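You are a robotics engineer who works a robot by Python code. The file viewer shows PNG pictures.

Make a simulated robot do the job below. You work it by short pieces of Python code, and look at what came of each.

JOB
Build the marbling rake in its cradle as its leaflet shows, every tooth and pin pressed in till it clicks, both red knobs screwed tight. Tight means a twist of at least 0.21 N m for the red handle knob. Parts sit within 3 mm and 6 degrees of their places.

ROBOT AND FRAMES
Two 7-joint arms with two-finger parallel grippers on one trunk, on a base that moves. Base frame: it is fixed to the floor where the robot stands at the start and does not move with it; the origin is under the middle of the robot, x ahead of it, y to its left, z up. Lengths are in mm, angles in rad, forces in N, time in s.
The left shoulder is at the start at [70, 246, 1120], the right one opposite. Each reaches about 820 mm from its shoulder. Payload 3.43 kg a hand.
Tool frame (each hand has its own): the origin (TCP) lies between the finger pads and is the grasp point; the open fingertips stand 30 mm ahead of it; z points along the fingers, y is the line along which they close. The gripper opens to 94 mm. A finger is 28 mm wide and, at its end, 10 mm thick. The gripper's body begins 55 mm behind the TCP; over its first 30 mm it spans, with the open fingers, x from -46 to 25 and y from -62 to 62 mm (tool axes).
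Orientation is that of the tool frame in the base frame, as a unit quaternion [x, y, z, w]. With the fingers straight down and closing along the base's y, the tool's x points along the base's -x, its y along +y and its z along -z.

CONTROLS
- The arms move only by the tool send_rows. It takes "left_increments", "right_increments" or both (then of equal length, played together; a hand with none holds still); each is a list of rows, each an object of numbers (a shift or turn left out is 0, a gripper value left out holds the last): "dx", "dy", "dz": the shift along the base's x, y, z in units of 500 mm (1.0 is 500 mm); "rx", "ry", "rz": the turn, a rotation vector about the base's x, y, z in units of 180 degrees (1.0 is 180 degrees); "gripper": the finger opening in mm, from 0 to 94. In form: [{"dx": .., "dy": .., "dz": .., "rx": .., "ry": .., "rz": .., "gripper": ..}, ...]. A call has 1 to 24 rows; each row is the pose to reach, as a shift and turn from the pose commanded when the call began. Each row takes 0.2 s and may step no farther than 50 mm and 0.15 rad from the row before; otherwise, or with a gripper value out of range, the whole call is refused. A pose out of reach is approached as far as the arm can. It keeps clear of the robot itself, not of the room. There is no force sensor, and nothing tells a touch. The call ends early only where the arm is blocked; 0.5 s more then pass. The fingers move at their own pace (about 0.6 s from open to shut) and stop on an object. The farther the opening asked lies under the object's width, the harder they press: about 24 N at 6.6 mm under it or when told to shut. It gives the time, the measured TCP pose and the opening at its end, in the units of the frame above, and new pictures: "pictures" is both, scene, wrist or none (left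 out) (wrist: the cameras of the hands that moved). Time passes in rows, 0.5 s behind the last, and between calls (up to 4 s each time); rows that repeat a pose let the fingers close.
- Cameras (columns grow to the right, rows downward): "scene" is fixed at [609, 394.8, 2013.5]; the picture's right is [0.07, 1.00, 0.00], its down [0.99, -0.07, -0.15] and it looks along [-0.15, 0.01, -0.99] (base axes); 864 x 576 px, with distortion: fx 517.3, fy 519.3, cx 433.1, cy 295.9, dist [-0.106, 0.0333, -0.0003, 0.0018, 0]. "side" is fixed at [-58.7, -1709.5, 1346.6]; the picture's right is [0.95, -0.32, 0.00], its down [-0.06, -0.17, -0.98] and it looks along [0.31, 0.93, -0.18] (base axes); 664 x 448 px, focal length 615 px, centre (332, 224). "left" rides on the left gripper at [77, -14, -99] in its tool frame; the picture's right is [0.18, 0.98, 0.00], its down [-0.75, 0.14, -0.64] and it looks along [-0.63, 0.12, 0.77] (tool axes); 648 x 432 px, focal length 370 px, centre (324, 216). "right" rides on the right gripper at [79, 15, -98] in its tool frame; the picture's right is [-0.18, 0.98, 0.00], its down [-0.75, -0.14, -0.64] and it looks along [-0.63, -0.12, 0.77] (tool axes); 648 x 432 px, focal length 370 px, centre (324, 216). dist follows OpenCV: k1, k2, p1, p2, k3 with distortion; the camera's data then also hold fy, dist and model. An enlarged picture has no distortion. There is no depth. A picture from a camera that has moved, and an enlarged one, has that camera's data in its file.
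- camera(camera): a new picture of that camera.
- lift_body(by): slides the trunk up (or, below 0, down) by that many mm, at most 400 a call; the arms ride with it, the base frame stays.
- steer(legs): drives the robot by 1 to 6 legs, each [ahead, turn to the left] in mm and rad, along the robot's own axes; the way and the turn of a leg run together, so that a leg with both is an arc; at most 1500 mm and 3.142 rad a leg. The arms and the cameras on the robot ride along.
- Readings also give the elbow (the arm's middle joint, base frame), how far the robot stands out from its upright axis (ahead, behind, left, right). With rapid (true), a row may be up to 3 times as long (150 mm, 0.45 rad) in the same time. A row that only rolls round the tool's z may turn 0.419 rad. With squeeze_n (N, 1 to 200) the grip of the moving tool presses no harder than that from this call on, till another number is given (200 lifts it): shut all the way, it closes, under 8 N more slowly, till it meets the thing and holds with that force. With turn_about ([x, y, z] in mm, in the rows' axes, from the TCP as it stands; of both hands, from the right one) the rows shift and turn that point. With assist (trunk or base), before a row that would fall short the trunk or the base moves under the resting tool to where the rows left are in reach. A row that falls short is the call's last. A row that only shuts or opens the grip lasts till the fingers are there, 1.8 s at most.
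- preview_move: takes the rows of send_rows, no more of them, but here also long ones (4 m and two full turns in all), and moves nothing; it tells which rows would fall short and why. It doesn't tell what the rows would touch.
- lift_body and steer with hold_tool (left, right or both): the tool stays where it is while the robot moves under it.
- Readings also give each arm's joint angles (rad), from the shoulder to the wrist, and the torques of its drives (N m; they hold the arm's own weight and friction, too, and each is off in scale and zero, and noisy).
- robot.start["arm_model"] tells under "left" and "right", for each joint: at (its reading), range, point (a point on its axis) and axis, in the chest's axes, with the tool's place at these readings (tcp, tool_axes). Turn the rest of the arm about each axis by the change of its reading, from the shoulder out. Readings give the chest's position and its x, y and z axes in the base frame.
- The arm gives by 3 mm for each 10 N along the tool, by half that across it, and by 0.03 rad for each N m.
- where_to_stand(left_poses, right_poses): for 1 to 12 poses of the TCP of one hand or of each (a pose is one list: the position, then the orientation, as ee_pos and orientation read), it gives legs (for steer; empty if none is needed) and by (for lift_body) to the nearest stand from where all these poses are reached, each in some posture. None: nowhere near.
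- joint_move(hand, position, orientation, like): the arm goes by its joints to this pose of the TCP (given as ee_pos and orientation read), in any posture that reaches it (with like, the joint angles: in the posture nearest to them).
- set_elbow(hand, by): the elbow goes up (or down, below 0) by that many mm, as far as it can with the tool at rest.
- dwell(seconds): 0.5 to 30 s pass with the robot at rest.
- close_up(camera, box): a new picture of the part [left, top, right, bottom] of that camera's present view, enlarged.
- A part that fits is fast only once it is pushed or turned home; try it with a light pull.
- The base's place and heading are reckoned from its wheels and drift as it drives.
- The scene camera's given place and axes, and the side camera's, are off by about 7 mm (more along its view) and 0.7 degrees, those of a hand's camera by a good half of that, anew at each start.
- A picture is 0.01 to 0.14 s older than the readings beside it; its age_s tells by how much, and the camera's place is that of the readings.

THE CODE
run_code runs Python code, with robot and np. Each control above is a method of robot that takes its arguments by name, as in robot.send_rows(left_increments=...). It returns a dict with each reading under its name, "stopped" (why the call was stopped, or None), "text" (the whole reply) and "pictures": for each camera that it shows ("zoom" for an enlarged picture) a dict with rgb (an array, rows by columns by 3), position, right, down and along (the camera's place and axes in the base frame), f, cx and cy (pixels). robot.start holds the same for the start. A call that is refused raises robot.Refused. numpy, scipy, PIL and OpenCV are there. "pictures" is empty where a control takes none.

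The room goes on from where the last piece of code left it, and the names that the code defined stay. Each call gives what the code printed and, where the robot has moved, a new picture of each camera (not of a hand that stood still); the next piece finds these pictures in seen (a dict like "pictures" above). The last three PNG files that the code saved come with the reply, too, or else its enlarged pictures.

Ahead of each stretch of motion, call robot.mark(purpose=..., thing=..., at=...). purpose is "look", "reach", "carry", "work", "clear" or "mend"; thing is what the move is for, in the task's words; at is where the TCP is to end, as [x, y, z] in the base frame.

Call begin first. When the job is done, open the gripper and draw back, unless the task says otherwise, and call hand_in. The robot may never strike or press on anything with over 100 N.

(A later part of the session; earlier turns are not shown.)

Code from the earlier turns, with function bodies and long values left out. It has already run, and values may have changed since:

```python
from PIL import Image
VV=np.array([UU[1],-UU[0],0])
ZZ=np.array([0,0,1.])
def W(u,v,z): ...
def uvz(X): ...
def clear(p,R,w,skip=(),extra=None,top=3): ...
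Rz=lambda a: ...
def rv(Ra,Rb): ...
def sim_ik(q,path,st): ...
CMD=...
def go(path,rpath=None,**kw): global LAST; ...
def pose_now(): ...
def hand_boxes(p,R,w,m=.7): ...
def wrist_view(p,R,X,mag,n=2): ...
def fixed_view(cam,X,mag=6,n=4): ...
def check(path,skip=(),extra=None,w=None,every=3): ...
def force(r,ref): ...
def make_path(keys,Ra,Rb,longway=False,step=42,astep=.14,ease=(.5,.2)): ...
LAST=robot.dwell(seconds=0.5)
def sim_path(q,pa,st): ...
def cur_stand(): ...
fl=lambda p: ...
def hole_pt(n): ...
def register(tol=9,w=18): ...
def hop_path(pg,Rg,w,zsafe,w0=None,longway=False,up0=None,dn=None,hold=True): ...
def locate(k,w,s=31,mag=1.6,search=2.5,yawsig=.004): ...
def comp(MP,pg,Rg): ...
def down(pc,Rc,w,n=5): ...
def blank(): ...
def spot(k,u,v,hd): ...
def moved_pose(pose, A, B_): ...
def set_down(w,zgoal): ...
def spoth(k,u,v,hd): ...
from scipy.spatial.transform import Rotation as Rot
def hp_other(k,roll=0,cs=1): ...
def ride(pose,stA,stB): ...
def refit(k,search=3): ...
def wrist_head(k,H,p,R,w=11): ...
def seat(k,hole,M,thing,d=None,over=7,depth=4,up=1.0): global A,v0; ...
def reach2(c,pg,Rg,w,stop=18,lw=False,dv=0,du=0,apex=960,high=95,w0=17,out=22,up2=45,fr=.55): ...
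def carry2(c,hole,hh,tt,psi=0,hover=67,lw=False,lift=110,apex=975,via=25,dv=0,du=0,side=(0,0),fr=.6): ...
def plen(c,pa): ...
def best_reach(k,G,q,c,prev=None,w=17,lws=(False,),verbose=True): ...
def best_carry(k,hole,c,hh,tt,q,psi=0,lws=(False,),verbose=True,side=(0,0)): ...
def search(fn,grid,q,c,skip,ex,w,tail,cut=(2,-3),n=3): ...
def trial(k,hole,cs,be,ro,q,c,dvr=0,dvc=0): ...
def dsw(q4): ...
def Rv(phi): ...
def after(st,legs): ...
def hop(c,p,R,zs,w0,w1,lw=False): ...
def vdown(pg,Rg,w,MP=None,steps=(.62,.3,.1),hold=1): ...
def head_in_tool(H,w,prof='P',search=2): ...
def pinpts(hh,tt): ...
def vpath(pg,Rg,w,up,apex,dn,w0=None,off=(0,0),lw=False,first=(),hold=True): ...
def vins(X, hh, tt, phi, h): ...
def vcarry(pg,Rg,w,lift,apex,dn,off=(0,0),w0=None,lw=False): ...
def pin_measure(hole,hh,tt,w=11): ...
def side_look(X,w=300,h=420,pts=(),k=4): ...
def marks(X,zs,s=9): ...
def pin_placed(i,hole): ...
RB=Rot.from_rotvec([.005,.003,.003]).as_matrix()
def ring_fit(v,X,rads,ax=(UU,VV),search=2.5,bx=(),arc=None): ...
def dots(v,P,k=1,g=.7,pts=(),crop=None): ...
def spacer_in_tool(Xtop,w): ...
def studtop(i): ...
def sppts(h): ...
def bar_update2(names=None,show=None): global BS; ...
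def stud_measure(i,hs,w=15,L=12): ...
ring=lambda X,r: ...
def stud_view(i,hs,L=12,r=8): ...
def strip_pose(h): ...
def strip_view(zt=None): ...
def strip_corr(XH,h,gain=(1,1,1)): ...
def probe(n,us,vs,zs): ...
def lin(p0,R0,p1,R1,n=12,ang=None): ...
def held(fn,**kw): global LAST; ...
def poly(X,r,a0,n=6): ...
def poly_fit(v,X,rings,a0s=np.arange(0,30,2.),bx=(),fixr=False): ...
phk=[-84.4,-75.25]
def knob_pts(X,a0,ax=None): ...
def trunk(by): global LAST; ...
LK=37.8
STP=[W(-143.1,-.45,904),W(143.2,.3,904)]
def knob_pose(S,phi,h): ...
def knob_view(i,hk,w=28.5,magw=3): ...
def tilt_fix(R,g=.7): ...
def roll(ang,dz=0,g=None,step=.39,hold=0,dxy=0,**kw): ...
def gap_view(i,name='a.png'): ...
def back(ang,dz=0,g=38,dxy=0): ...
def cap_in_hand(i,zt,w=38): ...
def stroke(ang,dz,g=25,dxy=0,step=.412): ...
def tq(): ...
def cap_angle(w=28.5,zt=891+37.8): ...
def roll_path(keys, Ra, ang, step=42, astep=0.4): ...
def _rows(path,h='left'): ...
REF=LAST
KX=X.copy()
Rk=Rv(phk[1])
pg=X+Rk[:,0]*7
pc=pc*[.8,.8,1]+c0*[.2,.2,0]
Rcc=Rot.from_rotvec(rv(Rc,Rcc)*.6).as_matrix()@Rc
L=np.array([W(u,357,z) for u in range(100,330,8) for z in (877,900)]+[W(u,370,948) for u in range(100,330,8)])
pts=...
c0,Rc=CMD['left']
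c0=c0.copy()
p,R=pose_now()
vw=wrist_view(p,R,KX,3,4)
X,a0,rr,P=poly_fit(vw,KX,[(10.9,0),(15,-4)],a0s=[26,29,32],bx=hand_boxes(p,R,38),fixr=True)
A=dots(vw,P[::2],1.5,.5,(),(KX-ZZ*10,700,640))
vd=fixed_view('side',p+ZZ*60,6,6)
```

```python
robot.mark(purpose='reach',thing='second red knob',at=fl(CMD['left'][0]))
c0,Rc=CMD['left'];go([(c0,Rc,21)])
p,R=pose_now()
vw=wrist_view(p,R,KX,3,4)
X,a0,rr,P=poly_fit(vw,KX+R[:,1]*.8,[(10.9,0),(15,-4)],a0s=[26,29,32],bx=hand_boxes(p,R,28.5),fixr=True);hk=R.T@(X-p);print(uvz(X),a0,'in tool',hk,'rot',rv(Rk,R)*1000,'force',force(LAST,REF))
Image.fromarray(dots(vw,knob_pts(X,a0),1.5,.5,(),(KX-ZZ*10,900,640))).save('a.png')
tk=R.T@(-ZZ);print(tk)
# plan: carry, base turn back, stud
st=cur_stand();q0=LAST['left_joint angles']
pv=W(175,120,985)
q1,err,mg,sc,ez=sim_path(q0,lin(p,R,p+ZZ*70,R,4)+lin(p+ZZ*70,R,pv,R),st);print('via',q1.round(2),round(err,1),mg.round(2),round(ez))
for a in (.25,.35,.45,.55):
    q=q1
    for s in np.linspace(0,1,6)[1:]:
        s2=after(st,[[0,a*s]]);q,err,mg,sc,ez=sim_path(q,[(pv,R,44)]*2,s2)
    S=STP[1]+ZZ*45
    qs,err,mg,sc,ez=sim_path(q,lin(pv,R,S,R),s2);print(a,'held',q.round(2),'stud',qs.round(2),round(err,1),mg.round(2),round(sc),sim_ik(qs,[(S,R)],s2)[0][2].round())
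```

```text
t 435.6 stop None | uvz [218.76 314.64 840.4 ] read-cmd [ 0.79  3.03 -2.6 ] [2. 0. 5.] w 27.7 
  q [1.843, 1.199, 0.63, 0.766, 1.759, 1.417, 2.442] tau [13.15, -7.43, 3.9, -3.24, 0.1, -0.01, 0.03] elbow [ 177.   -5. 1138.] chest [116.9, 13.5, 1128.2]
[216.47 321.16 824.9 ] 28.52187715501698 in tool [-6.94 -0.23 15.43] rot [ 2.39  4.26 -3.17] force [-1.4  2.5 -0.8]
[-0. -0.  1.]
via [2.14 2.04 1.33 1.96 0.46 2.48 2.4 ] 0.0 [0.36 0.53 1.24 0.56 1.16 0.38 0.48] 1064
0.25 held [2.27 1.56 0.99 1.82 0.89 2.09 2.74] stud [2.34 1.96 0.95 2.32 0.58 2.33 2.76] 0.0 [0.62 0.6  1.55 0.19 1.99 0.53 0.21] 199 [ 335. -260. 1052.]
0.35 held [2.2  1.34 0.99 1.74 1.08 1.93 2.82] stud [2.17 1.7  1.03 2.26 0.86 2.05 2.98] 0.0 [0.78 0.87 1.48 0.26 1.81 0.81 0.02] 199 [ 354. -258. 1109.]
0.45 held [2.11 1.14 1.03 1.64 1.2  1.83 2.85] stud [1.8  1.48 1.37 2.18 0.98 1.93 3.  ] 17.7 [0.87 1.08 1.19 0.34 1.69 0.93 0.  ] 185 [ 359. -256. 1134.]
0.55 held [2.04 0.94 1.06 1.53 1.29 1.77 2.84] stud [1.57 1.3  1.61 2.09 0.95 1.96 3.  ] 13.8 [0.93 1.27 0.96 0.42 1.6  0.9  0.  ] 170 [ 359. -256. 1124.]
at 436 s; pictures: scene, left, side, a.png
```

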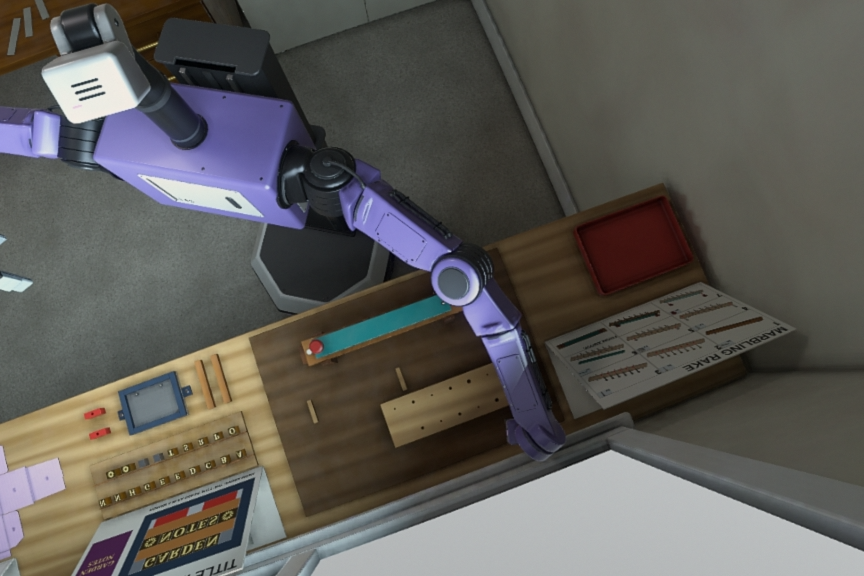

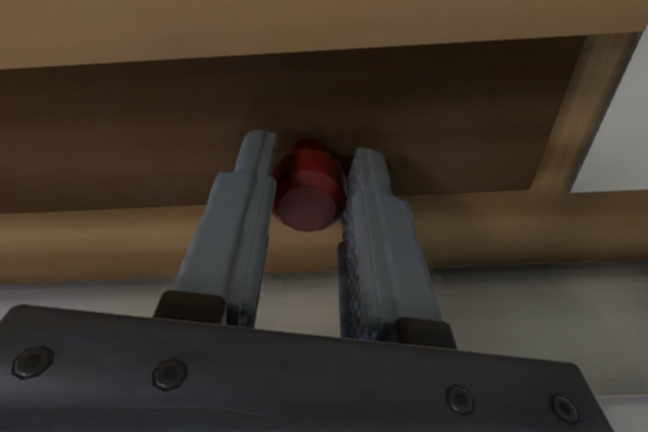

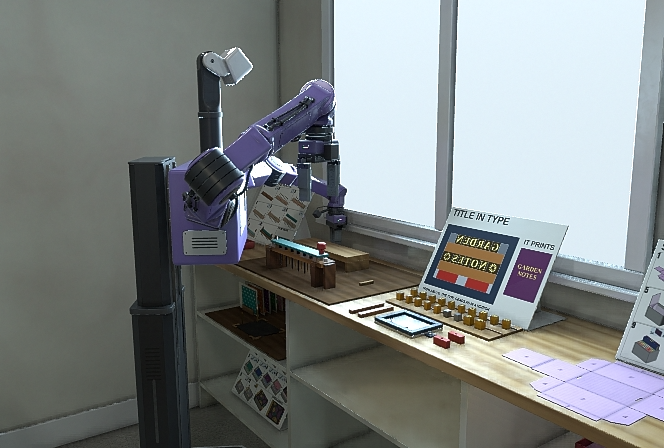

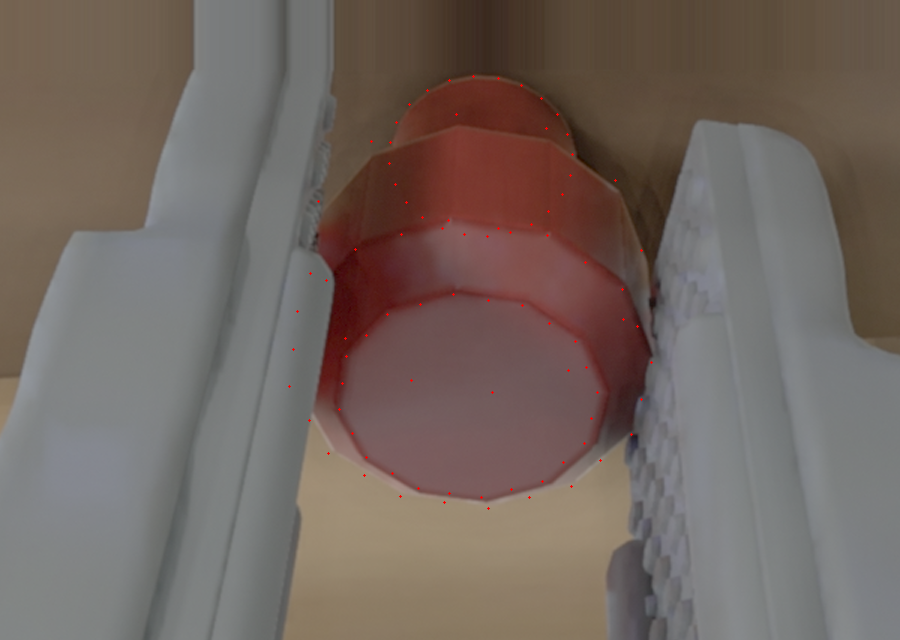

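```python
hk=np.array([-6.9,-.05,15.4])
kpts=np.array([hk+[r*np.cos(a),r*np.sin(a),z] for r,z in ((15,0),(15,18),(9.5,LK),(0,LK)) for a in np.arange(12)*np.pi/6])
c0,Rc=CMD['left'];c0=c0.copy();pv=W(205,195,945);Rvia=RB@Rv(-64)
pre=[(c0+ZZ*z-VV*d,Rc,None) for z,d in ((6,1),(24,6),(50,14))]
keys=[(pre[-1][0],0,0,28),(W(215,278,922),.1,.1,28),(W(210,235,942),.6,.6,28),(pv,1,1,28)]
pa=pre+[(x[0],x[1],None) for x in make_path(keys,Rc,Rvia)];pa.append(pa[-1])
s=check(pa,skip=('knob1','knobstem1'),extra=kpts,w=29);assert 'every row' in s
robot.mark(purpose='carry',thing='second red knob onto the left stud',at=fl(STP[1]+ZZ*45))
go(pa)
held(robot.steer,legs=[[0,.45]])
p,R=pose_now();CMD['left']=[p.copy(),R.copy()]
register(tol=9,w=30)
p,R=pose_now();print(uvz(p))
S=STP[1];vs=fixed_view('scene',S,6,4);A=dots(vs,ring(S,2.05)[::2],8,.8,(),(S,400,400))
vd=fixed_view('side',S);B_=dots(vd,None,6,.8,[(S,(0,0,255)),(S-ZZ*13,(0,0,255))],(S-ZZ*5,500,400))
Image.fromarray(np.hstack([A,B_])).save('a.png')
```

```text
10 rows; clear: mat:6 frame:12 frame:19 rack:29 rack:25 rack:36 rack:45 rack:48 rack:48 rack:48
  sim err 0.0 min margin [0.37 0.67 1.56 0.78 1.15 0.61 0.5 ] end [2.37 1.89 1.01 1.61 0.54 2.25 2.19] [ 275.44 -126.29 1069.45]
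   every row is in reach
t 438.0 stop None | uvz [207.17 194.79 944.  ] read-cmd [-0.82  2.02 -1.  ] [ 1. -2.  8.] w 27.7 
  q [2.485, 1.922, 0.934, 1.6, 0.452, 2.293, 2.145] tau [5.79, -17.62, 7.16, 1.83, -0.01, 0.05, 0.03] elbow [ 273. -130. 1061.] chest [116.9, 12.0, 1132.9]
None [113.3, 13.9, 0.19]
t 442.5 stop None | uvz [201.78 197.76 941.9 ] read-cmd [ 3.56 -2.3  -3.1 ] [-1.  1. -8.] w 27.7 
  q [2.061, 0.848, 0.756, 1.206, 1.573, 1.559, 2.491] tau [19.19, -7.08, 5.91, -2.44, 0.04, -0.02, 0.03] elbow [ 259. -128. 1210.] chest [116.4, 12.1, 1128.7]
pnp ['ra2', 'ra3', 'ra5', 'ra6', 'ra7', 'rb0', 'rb1', 'rb2', 'rb6'] shift [-1.61 -0.31  0.24] rot mrad [-0.4 -0.3  2.9] rms 0.09
shoulder [  75.89 -337.35 1128.78] base [-162.07 -431.25 1128.7 ]
[201.89 196.85 941.93]
at 443 s; pictures: scene, right, left, side, a.png
```

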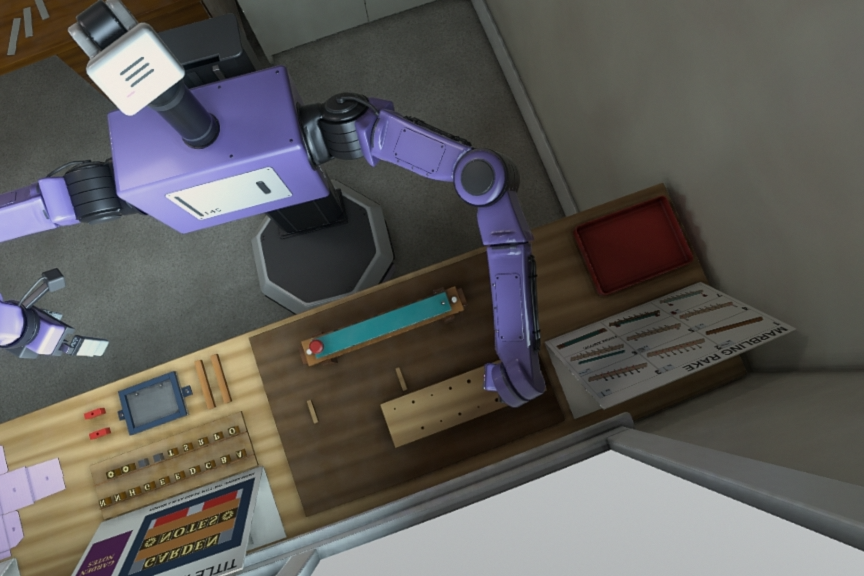

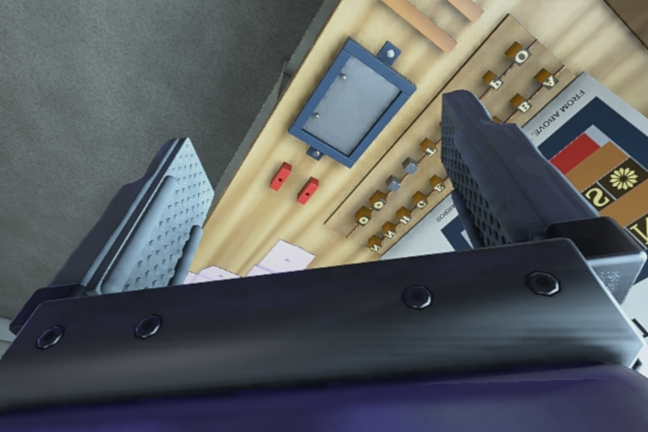

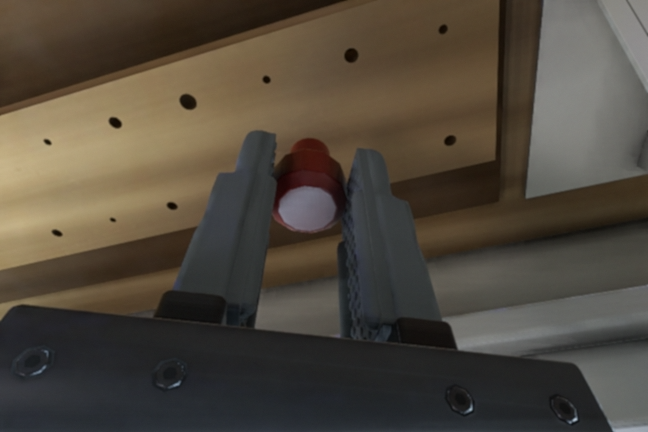

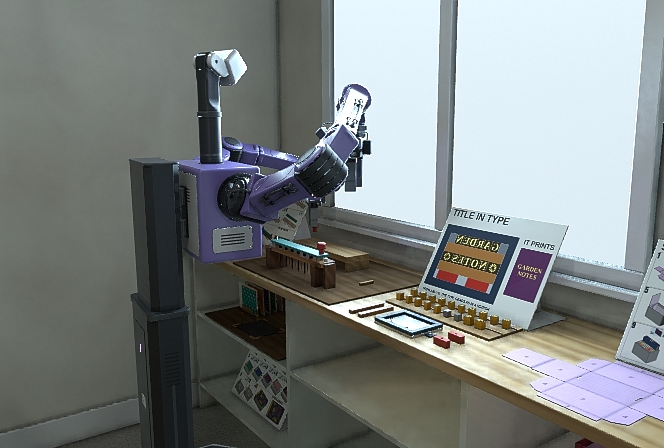

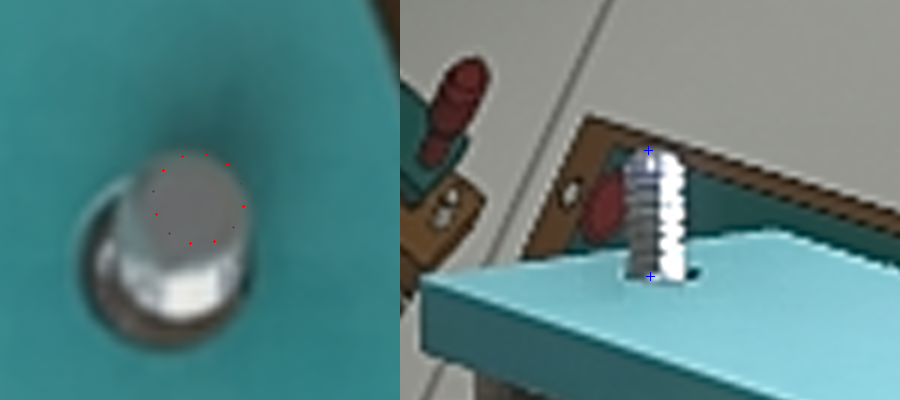

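```python
STP[1]=W(142.5,.4,904)
ph,Rh=knob_pose(STP[1],-52,16);print(uvz(ph))
c0,Rc=CMD['left'];c0=c0.copy()
keys=[(c0,0,0,28),(W(182,130,982),.35,.35,28),(W(156,30,994),.85,.85,28),(ph+ZZ*8+VV*2,1,1,28),(ph,1,1,28)]
pa=[(x[0],x[1],None) for x in make_path(keys,Rc,Rh)];pa.append(pa[-1])
s=check(pa,skip=('knob1','knobstem1'),extra=kpts,w=29);assert 'every row' in s
go(pa)
p,R,bot=knob_view(1,hk);print('hand tilt',np.cross(R[:,2],-ZZ)*1000)
```

```text
[146.96  -5.07 973.2 ]
9 rows; clear: rack:50 rack:64 rack:80 teal:69 stud1:49 stud1:31 stud1:23 stud1:16 stud1:16
  sim err 0.0 min margin [0.39 1.07 1.81 0.33 1.32 0.9  0.39] end [2.48 1.5  0.75 2.19 1.03 1.96 2.6 ] [ 357.45 -266.37 1148.26]
   every row is in reach
t 444.6 stop None | uvz [148.55  -4.42 974.8 ] read-cmd [0.17 1.71 1.6 ] [0. 0. 1.] w 27.7 
  q [2.688, 1.473, 0.541, 2.185, 1.063, 1.937, 2.611] tau [10.38, -11.85, 6.31, -0.3, -0.04, 0.04, 0.04] elbow [ 361. -267. 1154.] chest [116.2, 12.8, 1126.5]
readings: bore-stud [ 0.23  0.68 17.24] axis tilt [ 4.77 -1.39] pose-cmd [0.6  0.43 1.24]
wrist px/mm 10.1
hand tilt [ 0.25 -0.21  0.  ]
at 445 s; pictures: scene, left, side, a.png
```

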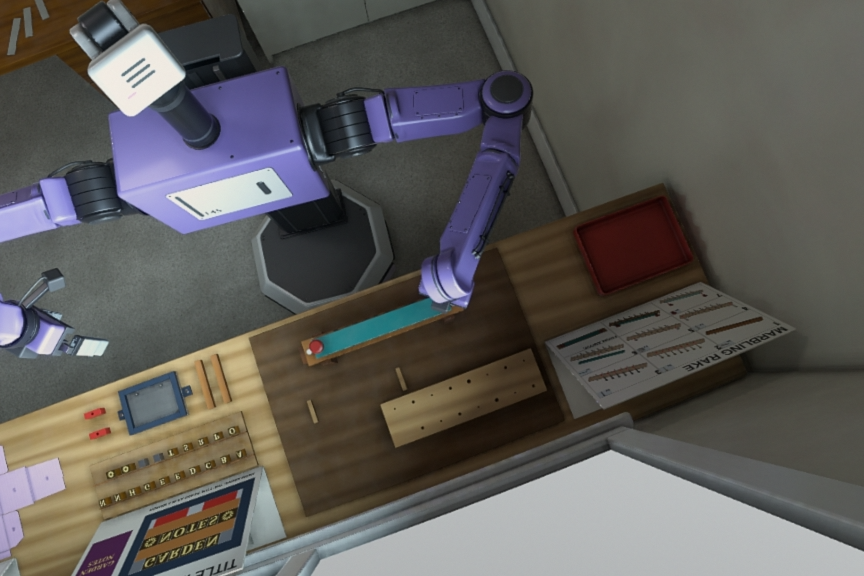

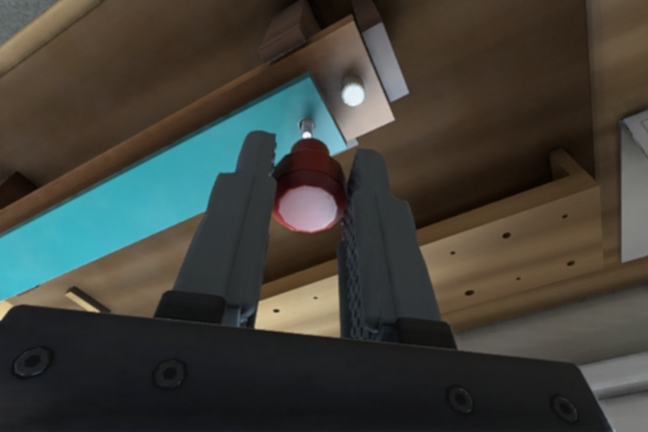

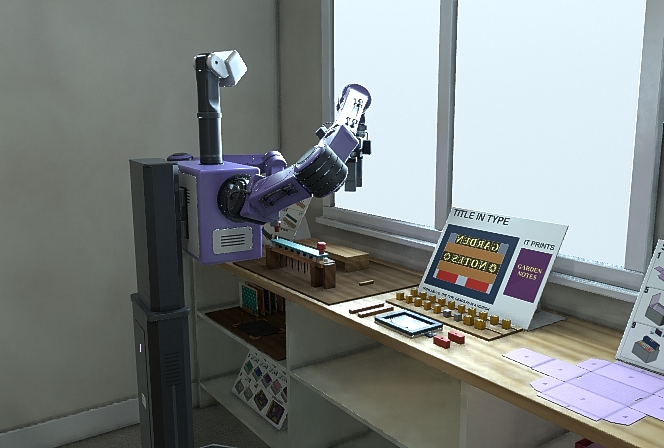

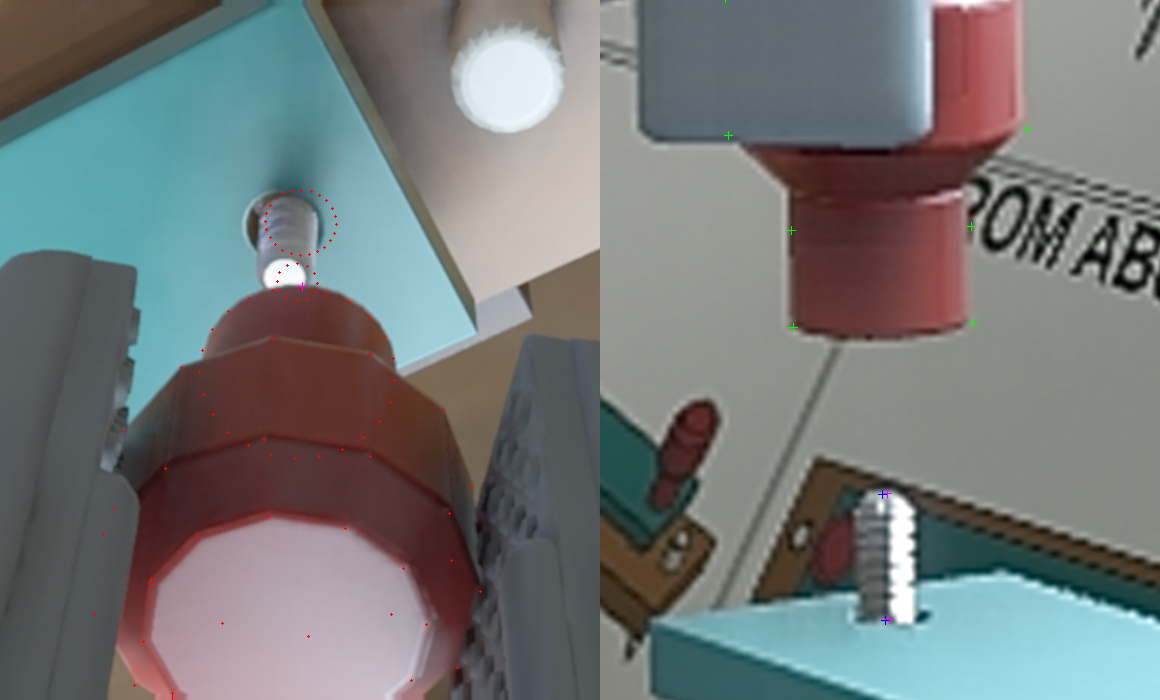

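```python
c0,Rc=CMD['left'];c0=c0.copy();dd=R@np.array([-.25,-1.3,0]);dd[2]=0
go([(c0+dd-ZZ*z,Rc,None) for z in (5,10,12.5,12.5)])
p,R,bot=knob_view(1,hk);print('hand tilt',np.cross(R[:,2],-ZZ)*1000)
```

```text
t 445.8 stop None | uvz [144.91  -4.46 960.4 ] read-cmd [ 1.41 -0.49 -0.3 ] [0. 0. 1.] w 27.7 
  q [2.66, 1.473, 0.529, 2.194, 1.061, 1.892, 2.642] tau [9.49, -11.29, 6.38, -0.4, -0.08, -0.11, 0.03] elbow [ 359. -270. 1153.] chest [116.1, 12.8, 1126.5]
readings: bore-stud [-1.71  0.35  3.69] axis tilt [ 4.19 -1.73] pose-cmd [ 1.06 -0.26  0.19]
wrist px/mm 10.7
hand tilt [-0.4  -0.05  0.  ]
at 446 s; pictures: scene, left, side, a.png
```

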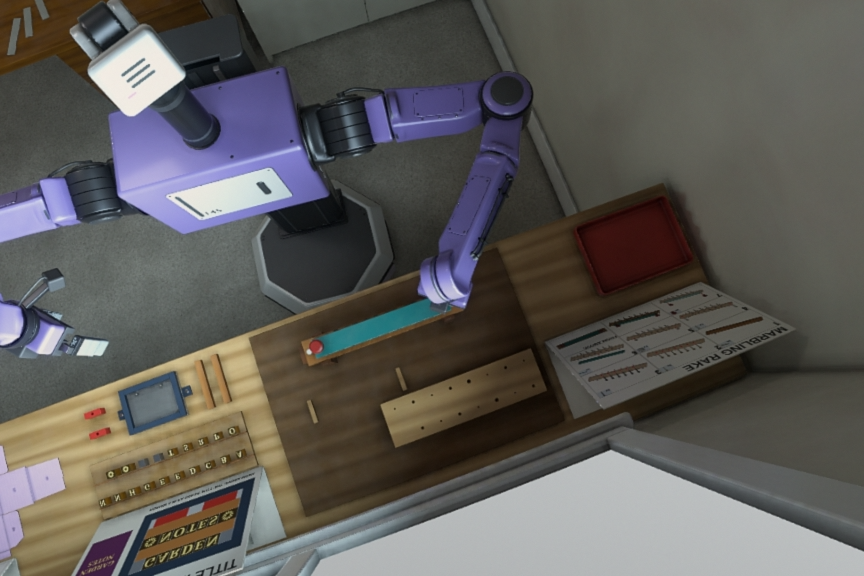

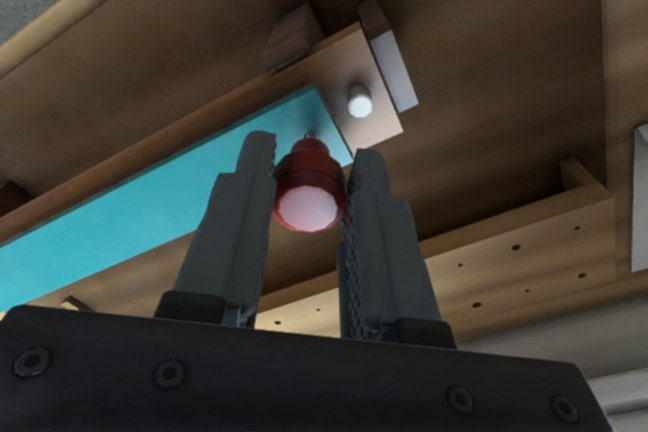

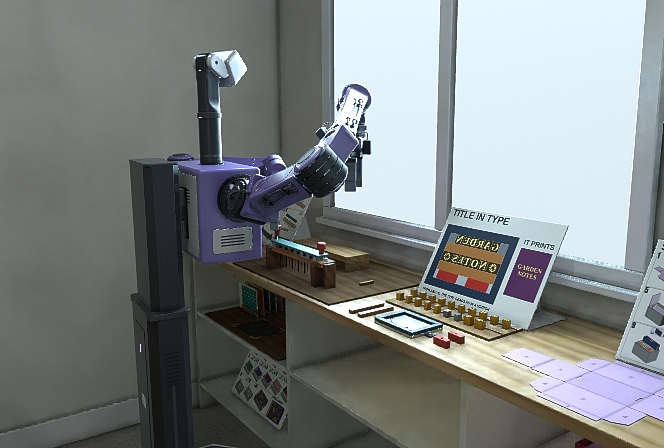

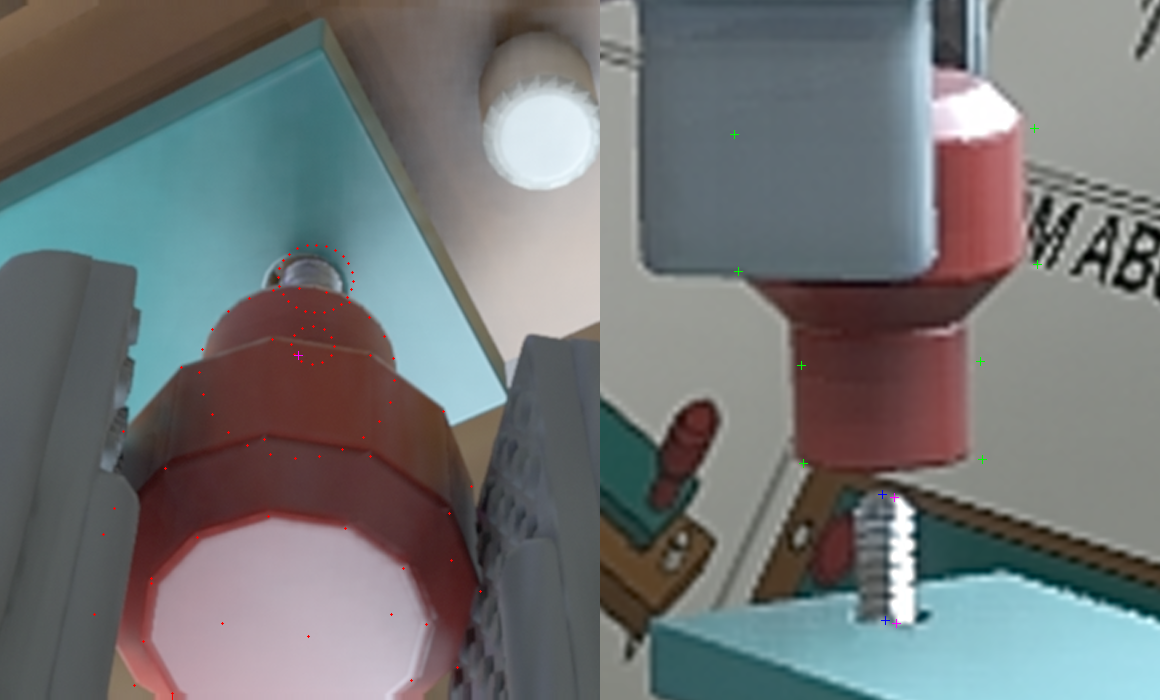

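```python
c0,Rc=CMD['left'];c0=c0.copy();REF=LAST;z0=p[2];dd=R@np.array([0,.55,0]);dd[2]=0
go([(c0+dd-ZZ*z,Rc,None) for z in (2,5,7.5,7.5)])
f=force(LAST,REF);p1,_=pose_now();print('force',f,'down',z0-p1[2])
if f[2]<3.5 and z0-p1[2]>6:
    go([(c0+dd-ZZ*z,Rc,None) for z in (11,14,15.3,15.3)]);f=force(LAST,REF);p1,_=pose_now();print('force',f,'down',z0-p1[2])
p,R,bot=knob_view(1,hk)
```

```text
t 446.8 stop None | uvz [145.02  -5.89 954.6 ] read-cmd [-0.19 -1.3   1.4 ] [0. 0. 1.] w 27.7 
  q [2.649, 1.48, 0.52, 2.197, 1.054, 1.876, 2.649] tau [9.3, -12.48, 6.25, -0.35, 0.08, -0.06, 0.07] elbow [ 359. -268. 1150.] chest [116.2, 12.7, 1126.5]
force [0.3 0.5 0. ] down 6.422414900071544
t 447.6 stop None | uvz [146.51  -5.97 948.9 ] read-cmd [-0.69  0.1   3.5 ] [ 0.  0. -1.] w 27.7 
  q [2.635, 1.477, 0.515, 2.196, 1.054, 1.852, 2.662] tau [7.39, -11.87, 5.08, -0.17, 0.27, -0.17, 0.06] elbow [ 359. -268. 1150.] chest [115.1, 11.2, 1126.0]
force [1.6 0.4 4.6] down 12.106637189846879
readings: bore-stud [-0.51 -0.65 -8.42] axis tilt [ 3.21 -2.12] pose-cmd [-0.43  0.04  3.39]
wrist px/mm 11.3
at 448 s; pictures: scene, left, side, a.png
```

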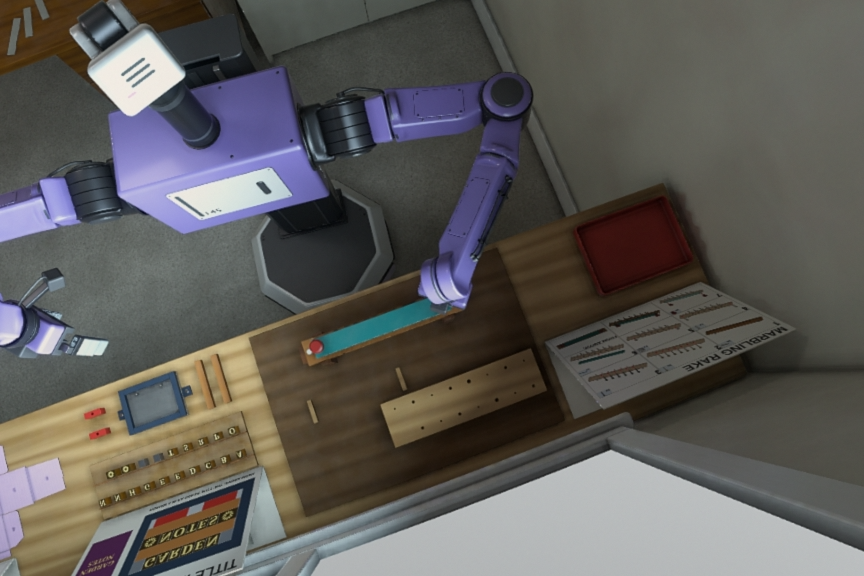

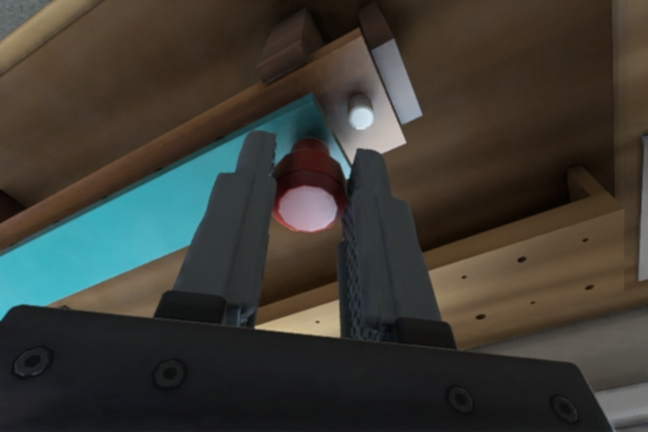

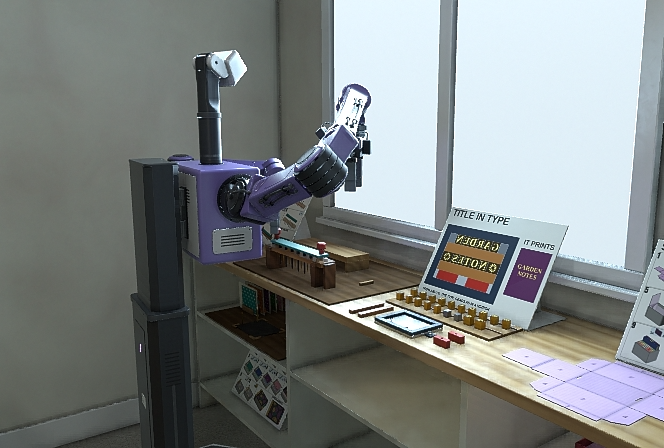

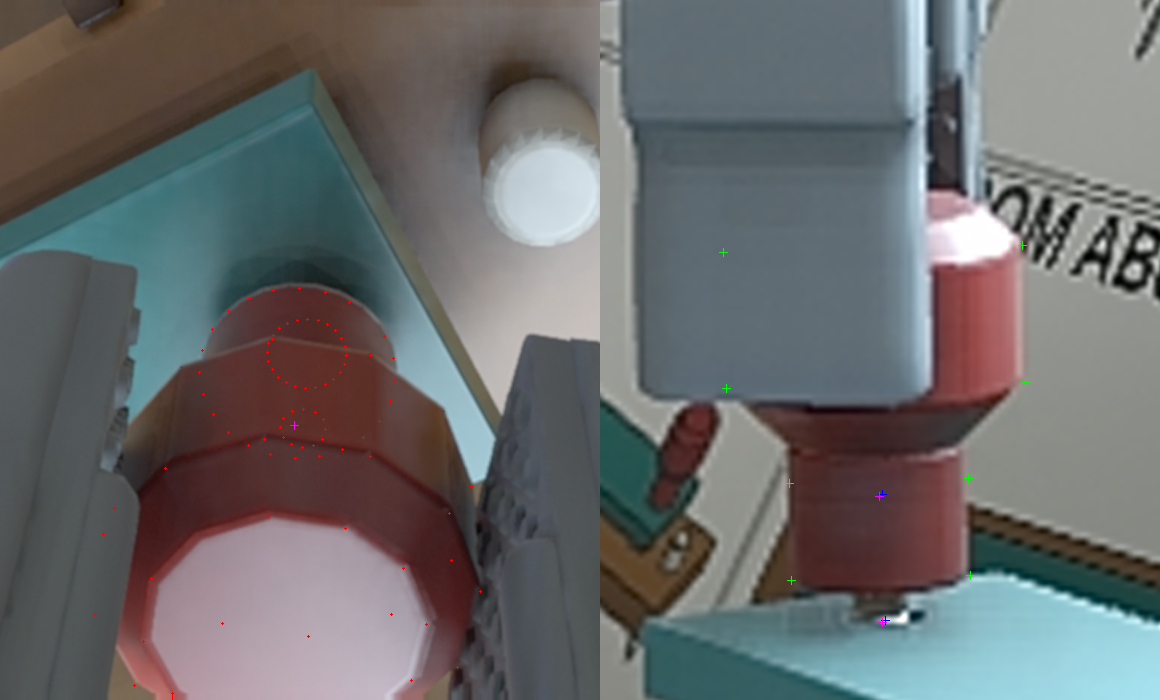

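```python
robot.mark(purpose='work',thing='screw the second red knob onto the left stud',at=fl(STP[1]+ZZ*34))
G0=gap_view(1);c0,Rc=CMD['left'];c0=c0.copy();hx=np.array([hk[0],hk[1],0]);A0=c0+Rc@hx;ang=4.54;n=32
pa=[(A0-Rc@Rz(ang*k/n)@hx-ZZ*.75*k/n,Rc@Rz(ang*k/n),None) for k in range(1,n+1)]
go(pa[:16]);print('force',force(LAST,REF),'torque',tq(),'w',LAST['left_gripper_width'])
f=force(LAST,REF)
if np.abs(f).max()<14: go(pa[16:]);print('force',force(LAST,REF),'torque',tq(),'w',LAST['left_gripper_width'])
Image.fromarray(np.hstack([G0,gap_view(1)])).save('a.png')
```

```text
t 451.4 stop None | uvz [143.95   6.11 947.8 ] read-cmd [-0.88  0.41  2.78] [4. 1. 3.] w 27.7 
  q [2.574, 1.407, 0.539, 2.157, 1.117, 1.77, 0.429] tau [7.54, -11.28, 4.9, 0.06, 0.34, -0.53, 0.05] elbow [ 354. -253. 1169.] chest [114.9, 12.4, 1131.6]
force [ 3.7 -0.7  6.5] torque 0.05 w 27.7
t 455.2 stop None | uvz [137.33  -3.17 947.1 ] read-cmd [-0.37  1.41  2.45] [ 4. -5.  7.] w 27.7 
  q [2.67, 1.405, 0.45, 2.199, 1.124, 1.761, -1.805] tau [8.58, -10.1, 5.39, 0.3, 0.54, -0.19, 0.02] elbow [ 355. -256. 1170.] chest [116.0, 12.4, 1128.8]
force [3.  1.  3.6] torque 0.02 w 27.7
at 455 s; pictures: scene, left, side, a.png
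```

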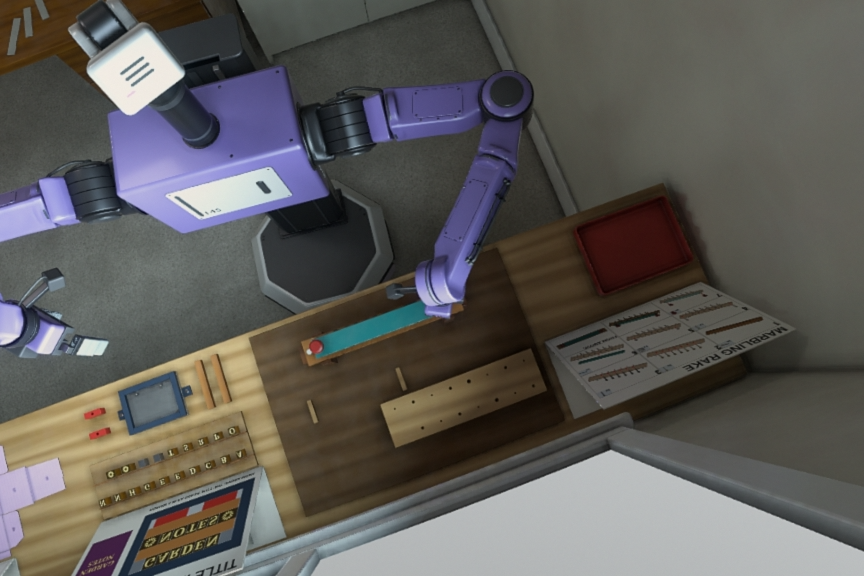

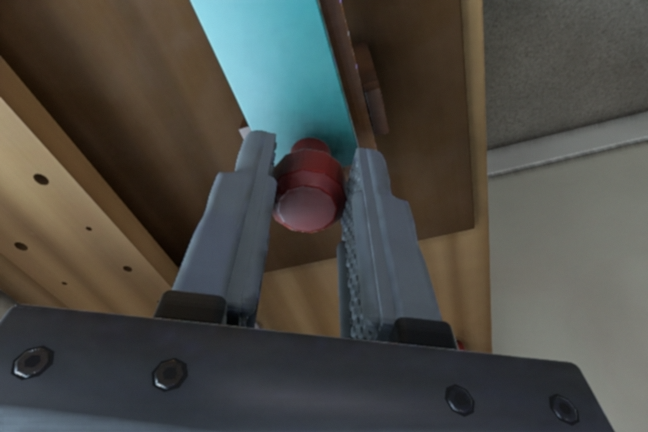

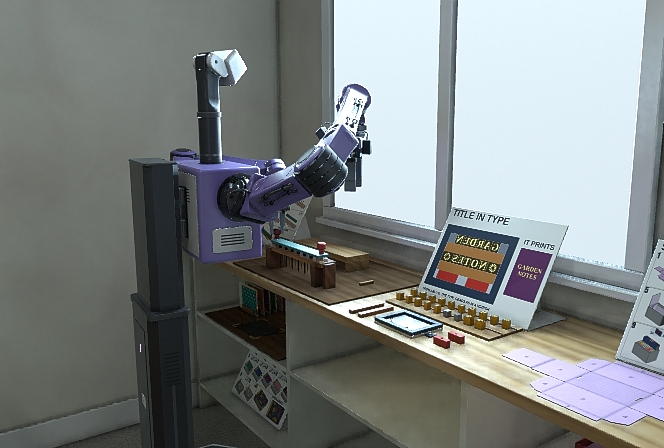

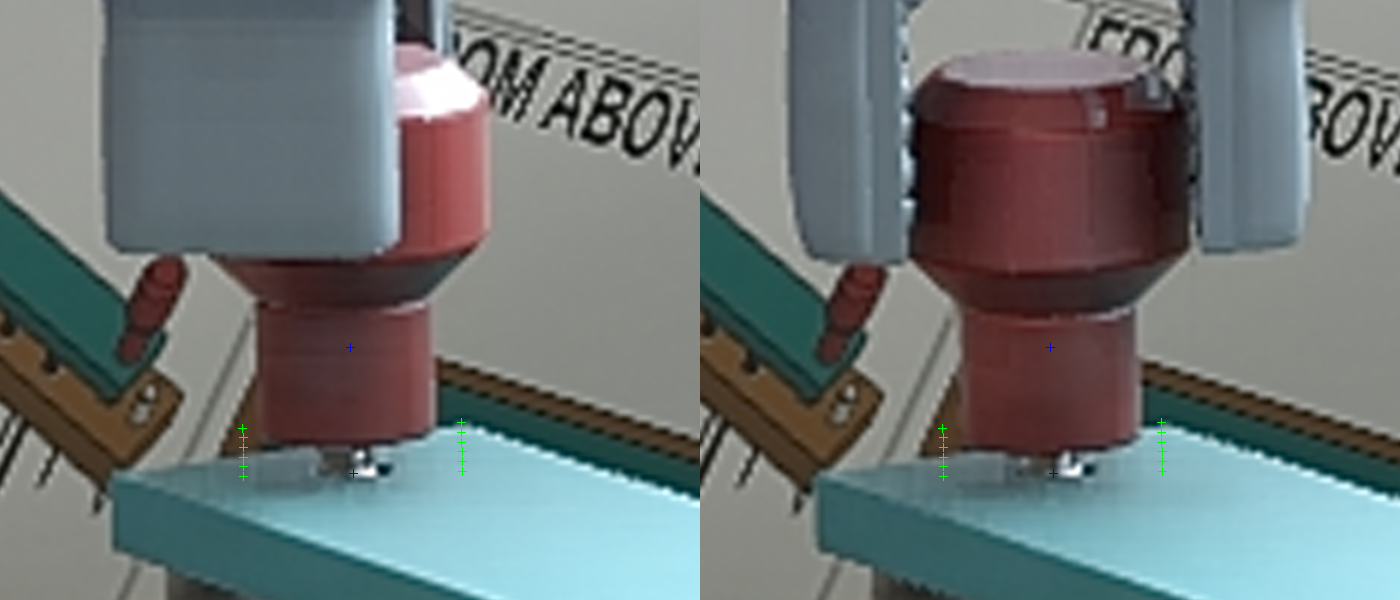

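```python
print(LAST["left joints allow a turn about the tool's z of"])
c0,Rc=CMD['left'];c0=c0.copy();c1=c0+Rc@hx-ZZ*3.8;ang=4.712
pa=[(c0,Rc,38),(c0*.4+c1*.6,Rc@Rz(-.05),38),(c1,Rc@Rz(-.19),38)]+[(c1,Rc@Rz(-.19-(ang-.19)*k/11),38) for k in range(1,12)]
go(pa)
p,R,X,A=cap_in_hand(1,932.2)
Image.fromarray(np.hstack([A,gap_view(1)])).save('a.png');print(LAST["left joints allow a turn about the tool's z of"])
```

```text
[1.222, -4.712]
t 458.9 stop None | uvz [142.13   0.66 940.7 ] read-cmd [ 0.51  0.36 -0.15] [-4. -2.  3.] w 37.6 
  q [2.443, 1.463, 0.679, 2.18, 1.059, 1.817, 2.861] tau [9.96, -10.72, 6.49, -0.18, -0.05, -0.08, 0.06] elbow [ 358. -258. 1153.] chest [116.4, 12.6, 1128.7]
cap [141.86  -0.08 932.2 ] in tool [-0.23 -0.19  9.24] flat error -0.14061333357180672 tilt [ 4.68  1.19 -0.  ]
[5.934, -0.175]
at 459 s; pictures: scene, left, side, a.png
```

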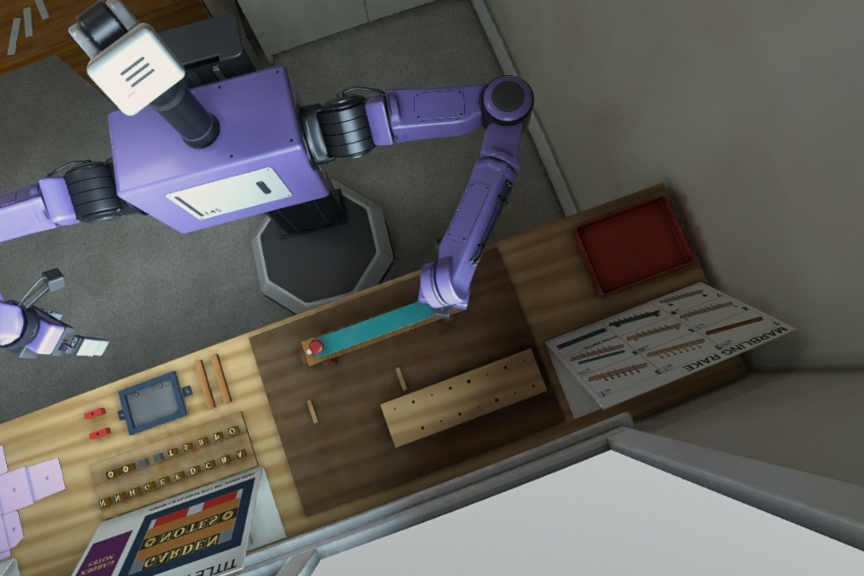

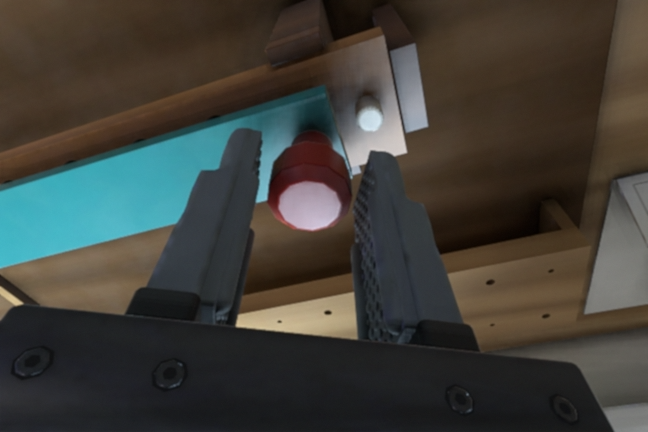

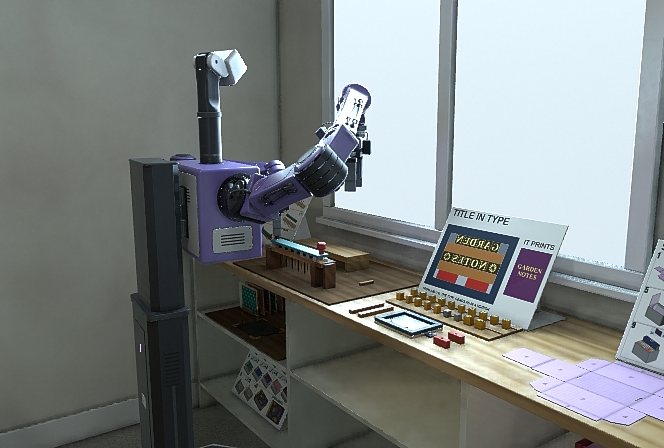

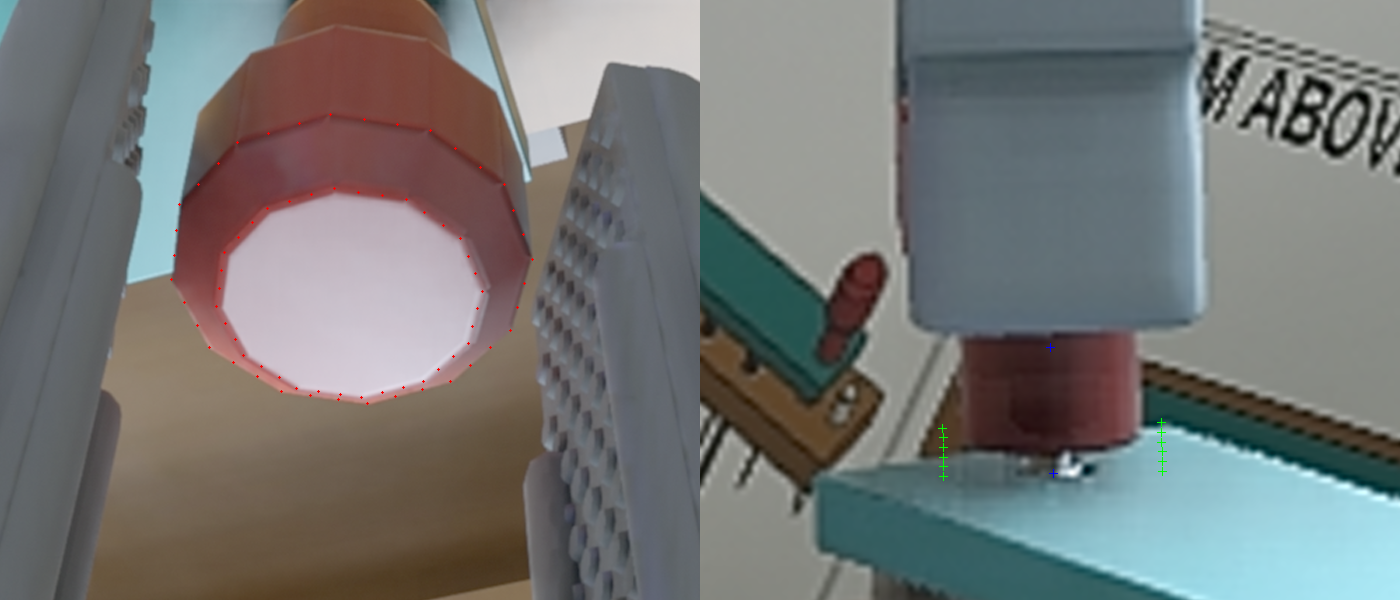

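```python
ims=[gap_view(1)[250:560,150:560]]
for k in range(3):
    REF=LAST
    stroke(5.76,1.0,25);f=force(LAST,REF);print('>> stroke',k+2,'force',f,'torque',tq(),'w',LAST['left_gripper_width'])
    ims.append(gap_view(1)[250:560,150:560])
    if tq()<-.05 or np.abs(f).max()>14 or k==2: break
    back(5.76)
Image.fromarray(np.vstack([np.hstack(ims[:2]),np.hstack((ims+ims)[2:4])])).save('a.png')
```

```text
t 462.8 stop None | uvz [142.85   0.35 941.1 ] read-cmd [0.01 0.96 1.25] [-2. -2.  3.] w 28.2 
  q [2.712, 1.4, 0.384, 2.182, 1.14, 1.726, -2.864] tau [10.85, -12.52, 6.4, -0.41, -0.05, -0.07, 0.02] elbow [ 355. -262. 1172.] chest [116.5, 12.4, 1128.4]
>> stroke 2 force [-0.5  0.  -0.9] torque 0.02 w 28.2
t 466.8 stop None | uvz [142.5    0.46 939.5 ] read-cmd [ 0.21  0.66 -0.35] [ 2. -4.  1.] w 38.3 
  q [2.429, 1.461, 0.689, 2.182, 1.054, 1.815, 2.861] tau [10.34, -10.31, 6.63, -0.07, -0.07, 0.02, 0.09] elbow [ 358. -261. 1154.] chest [116.5, 12.5, 1128.4]
t 470.7 stop None | uvz [142.17  -0.16 938.3 ] read-cmd [-0.29  0.16 -0.55] [ 2. -2.  3.] w 28.3 
  q [2.686, 1.403, 0.412, 2.185, 1.129, 1.735, -2.862] tau [10.47, -11.98, 6.41, 0.12, 0.51, -0.18, 0.03] elbow [ 353. -261. 1168.] chest [116.6, 13.3, 1126.7]
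>> stroke 3 force [2.8 0.4 0.7] torque 0.03 w 28.3
t 474.6 stop None | uvz [142.11  -1.02 939.5 ] read-cmd [-1.09 -0.14  0.65] [-0. -2.  3.] w 38.1 
  q [2.424, 1.47, 0.702, 2.185, 1.049, 1.826, 2.857] tau [10.63, -9.53, 6.56, 0.01, -0.08, 0.06, 0.08] elbow [ 357. -260. 1148.] chest [116.6, 12.8, 1126.7]
t 478.5 stop None | uvz [142.76  -0.4  939.2 ] read-cmd [-0.69  0.66  1.35] [ 3. -4. -1.] w 28.4 
  q [2.679, 1.41, 0.412, 2.187, 1.124, 1.731, -2.862] tau [8.54, -10.61, 6.13, 0.49, 0.51, -0.07, 0.04] elbow [ 358. -261. 1170.] chest [115.3, 12.6, 1129.7]
>> stroke 4 force [2.9 0.7 2.7] torque 0.04 w 28.4
at 479 s; pictures: scene, left, side, a.png
```

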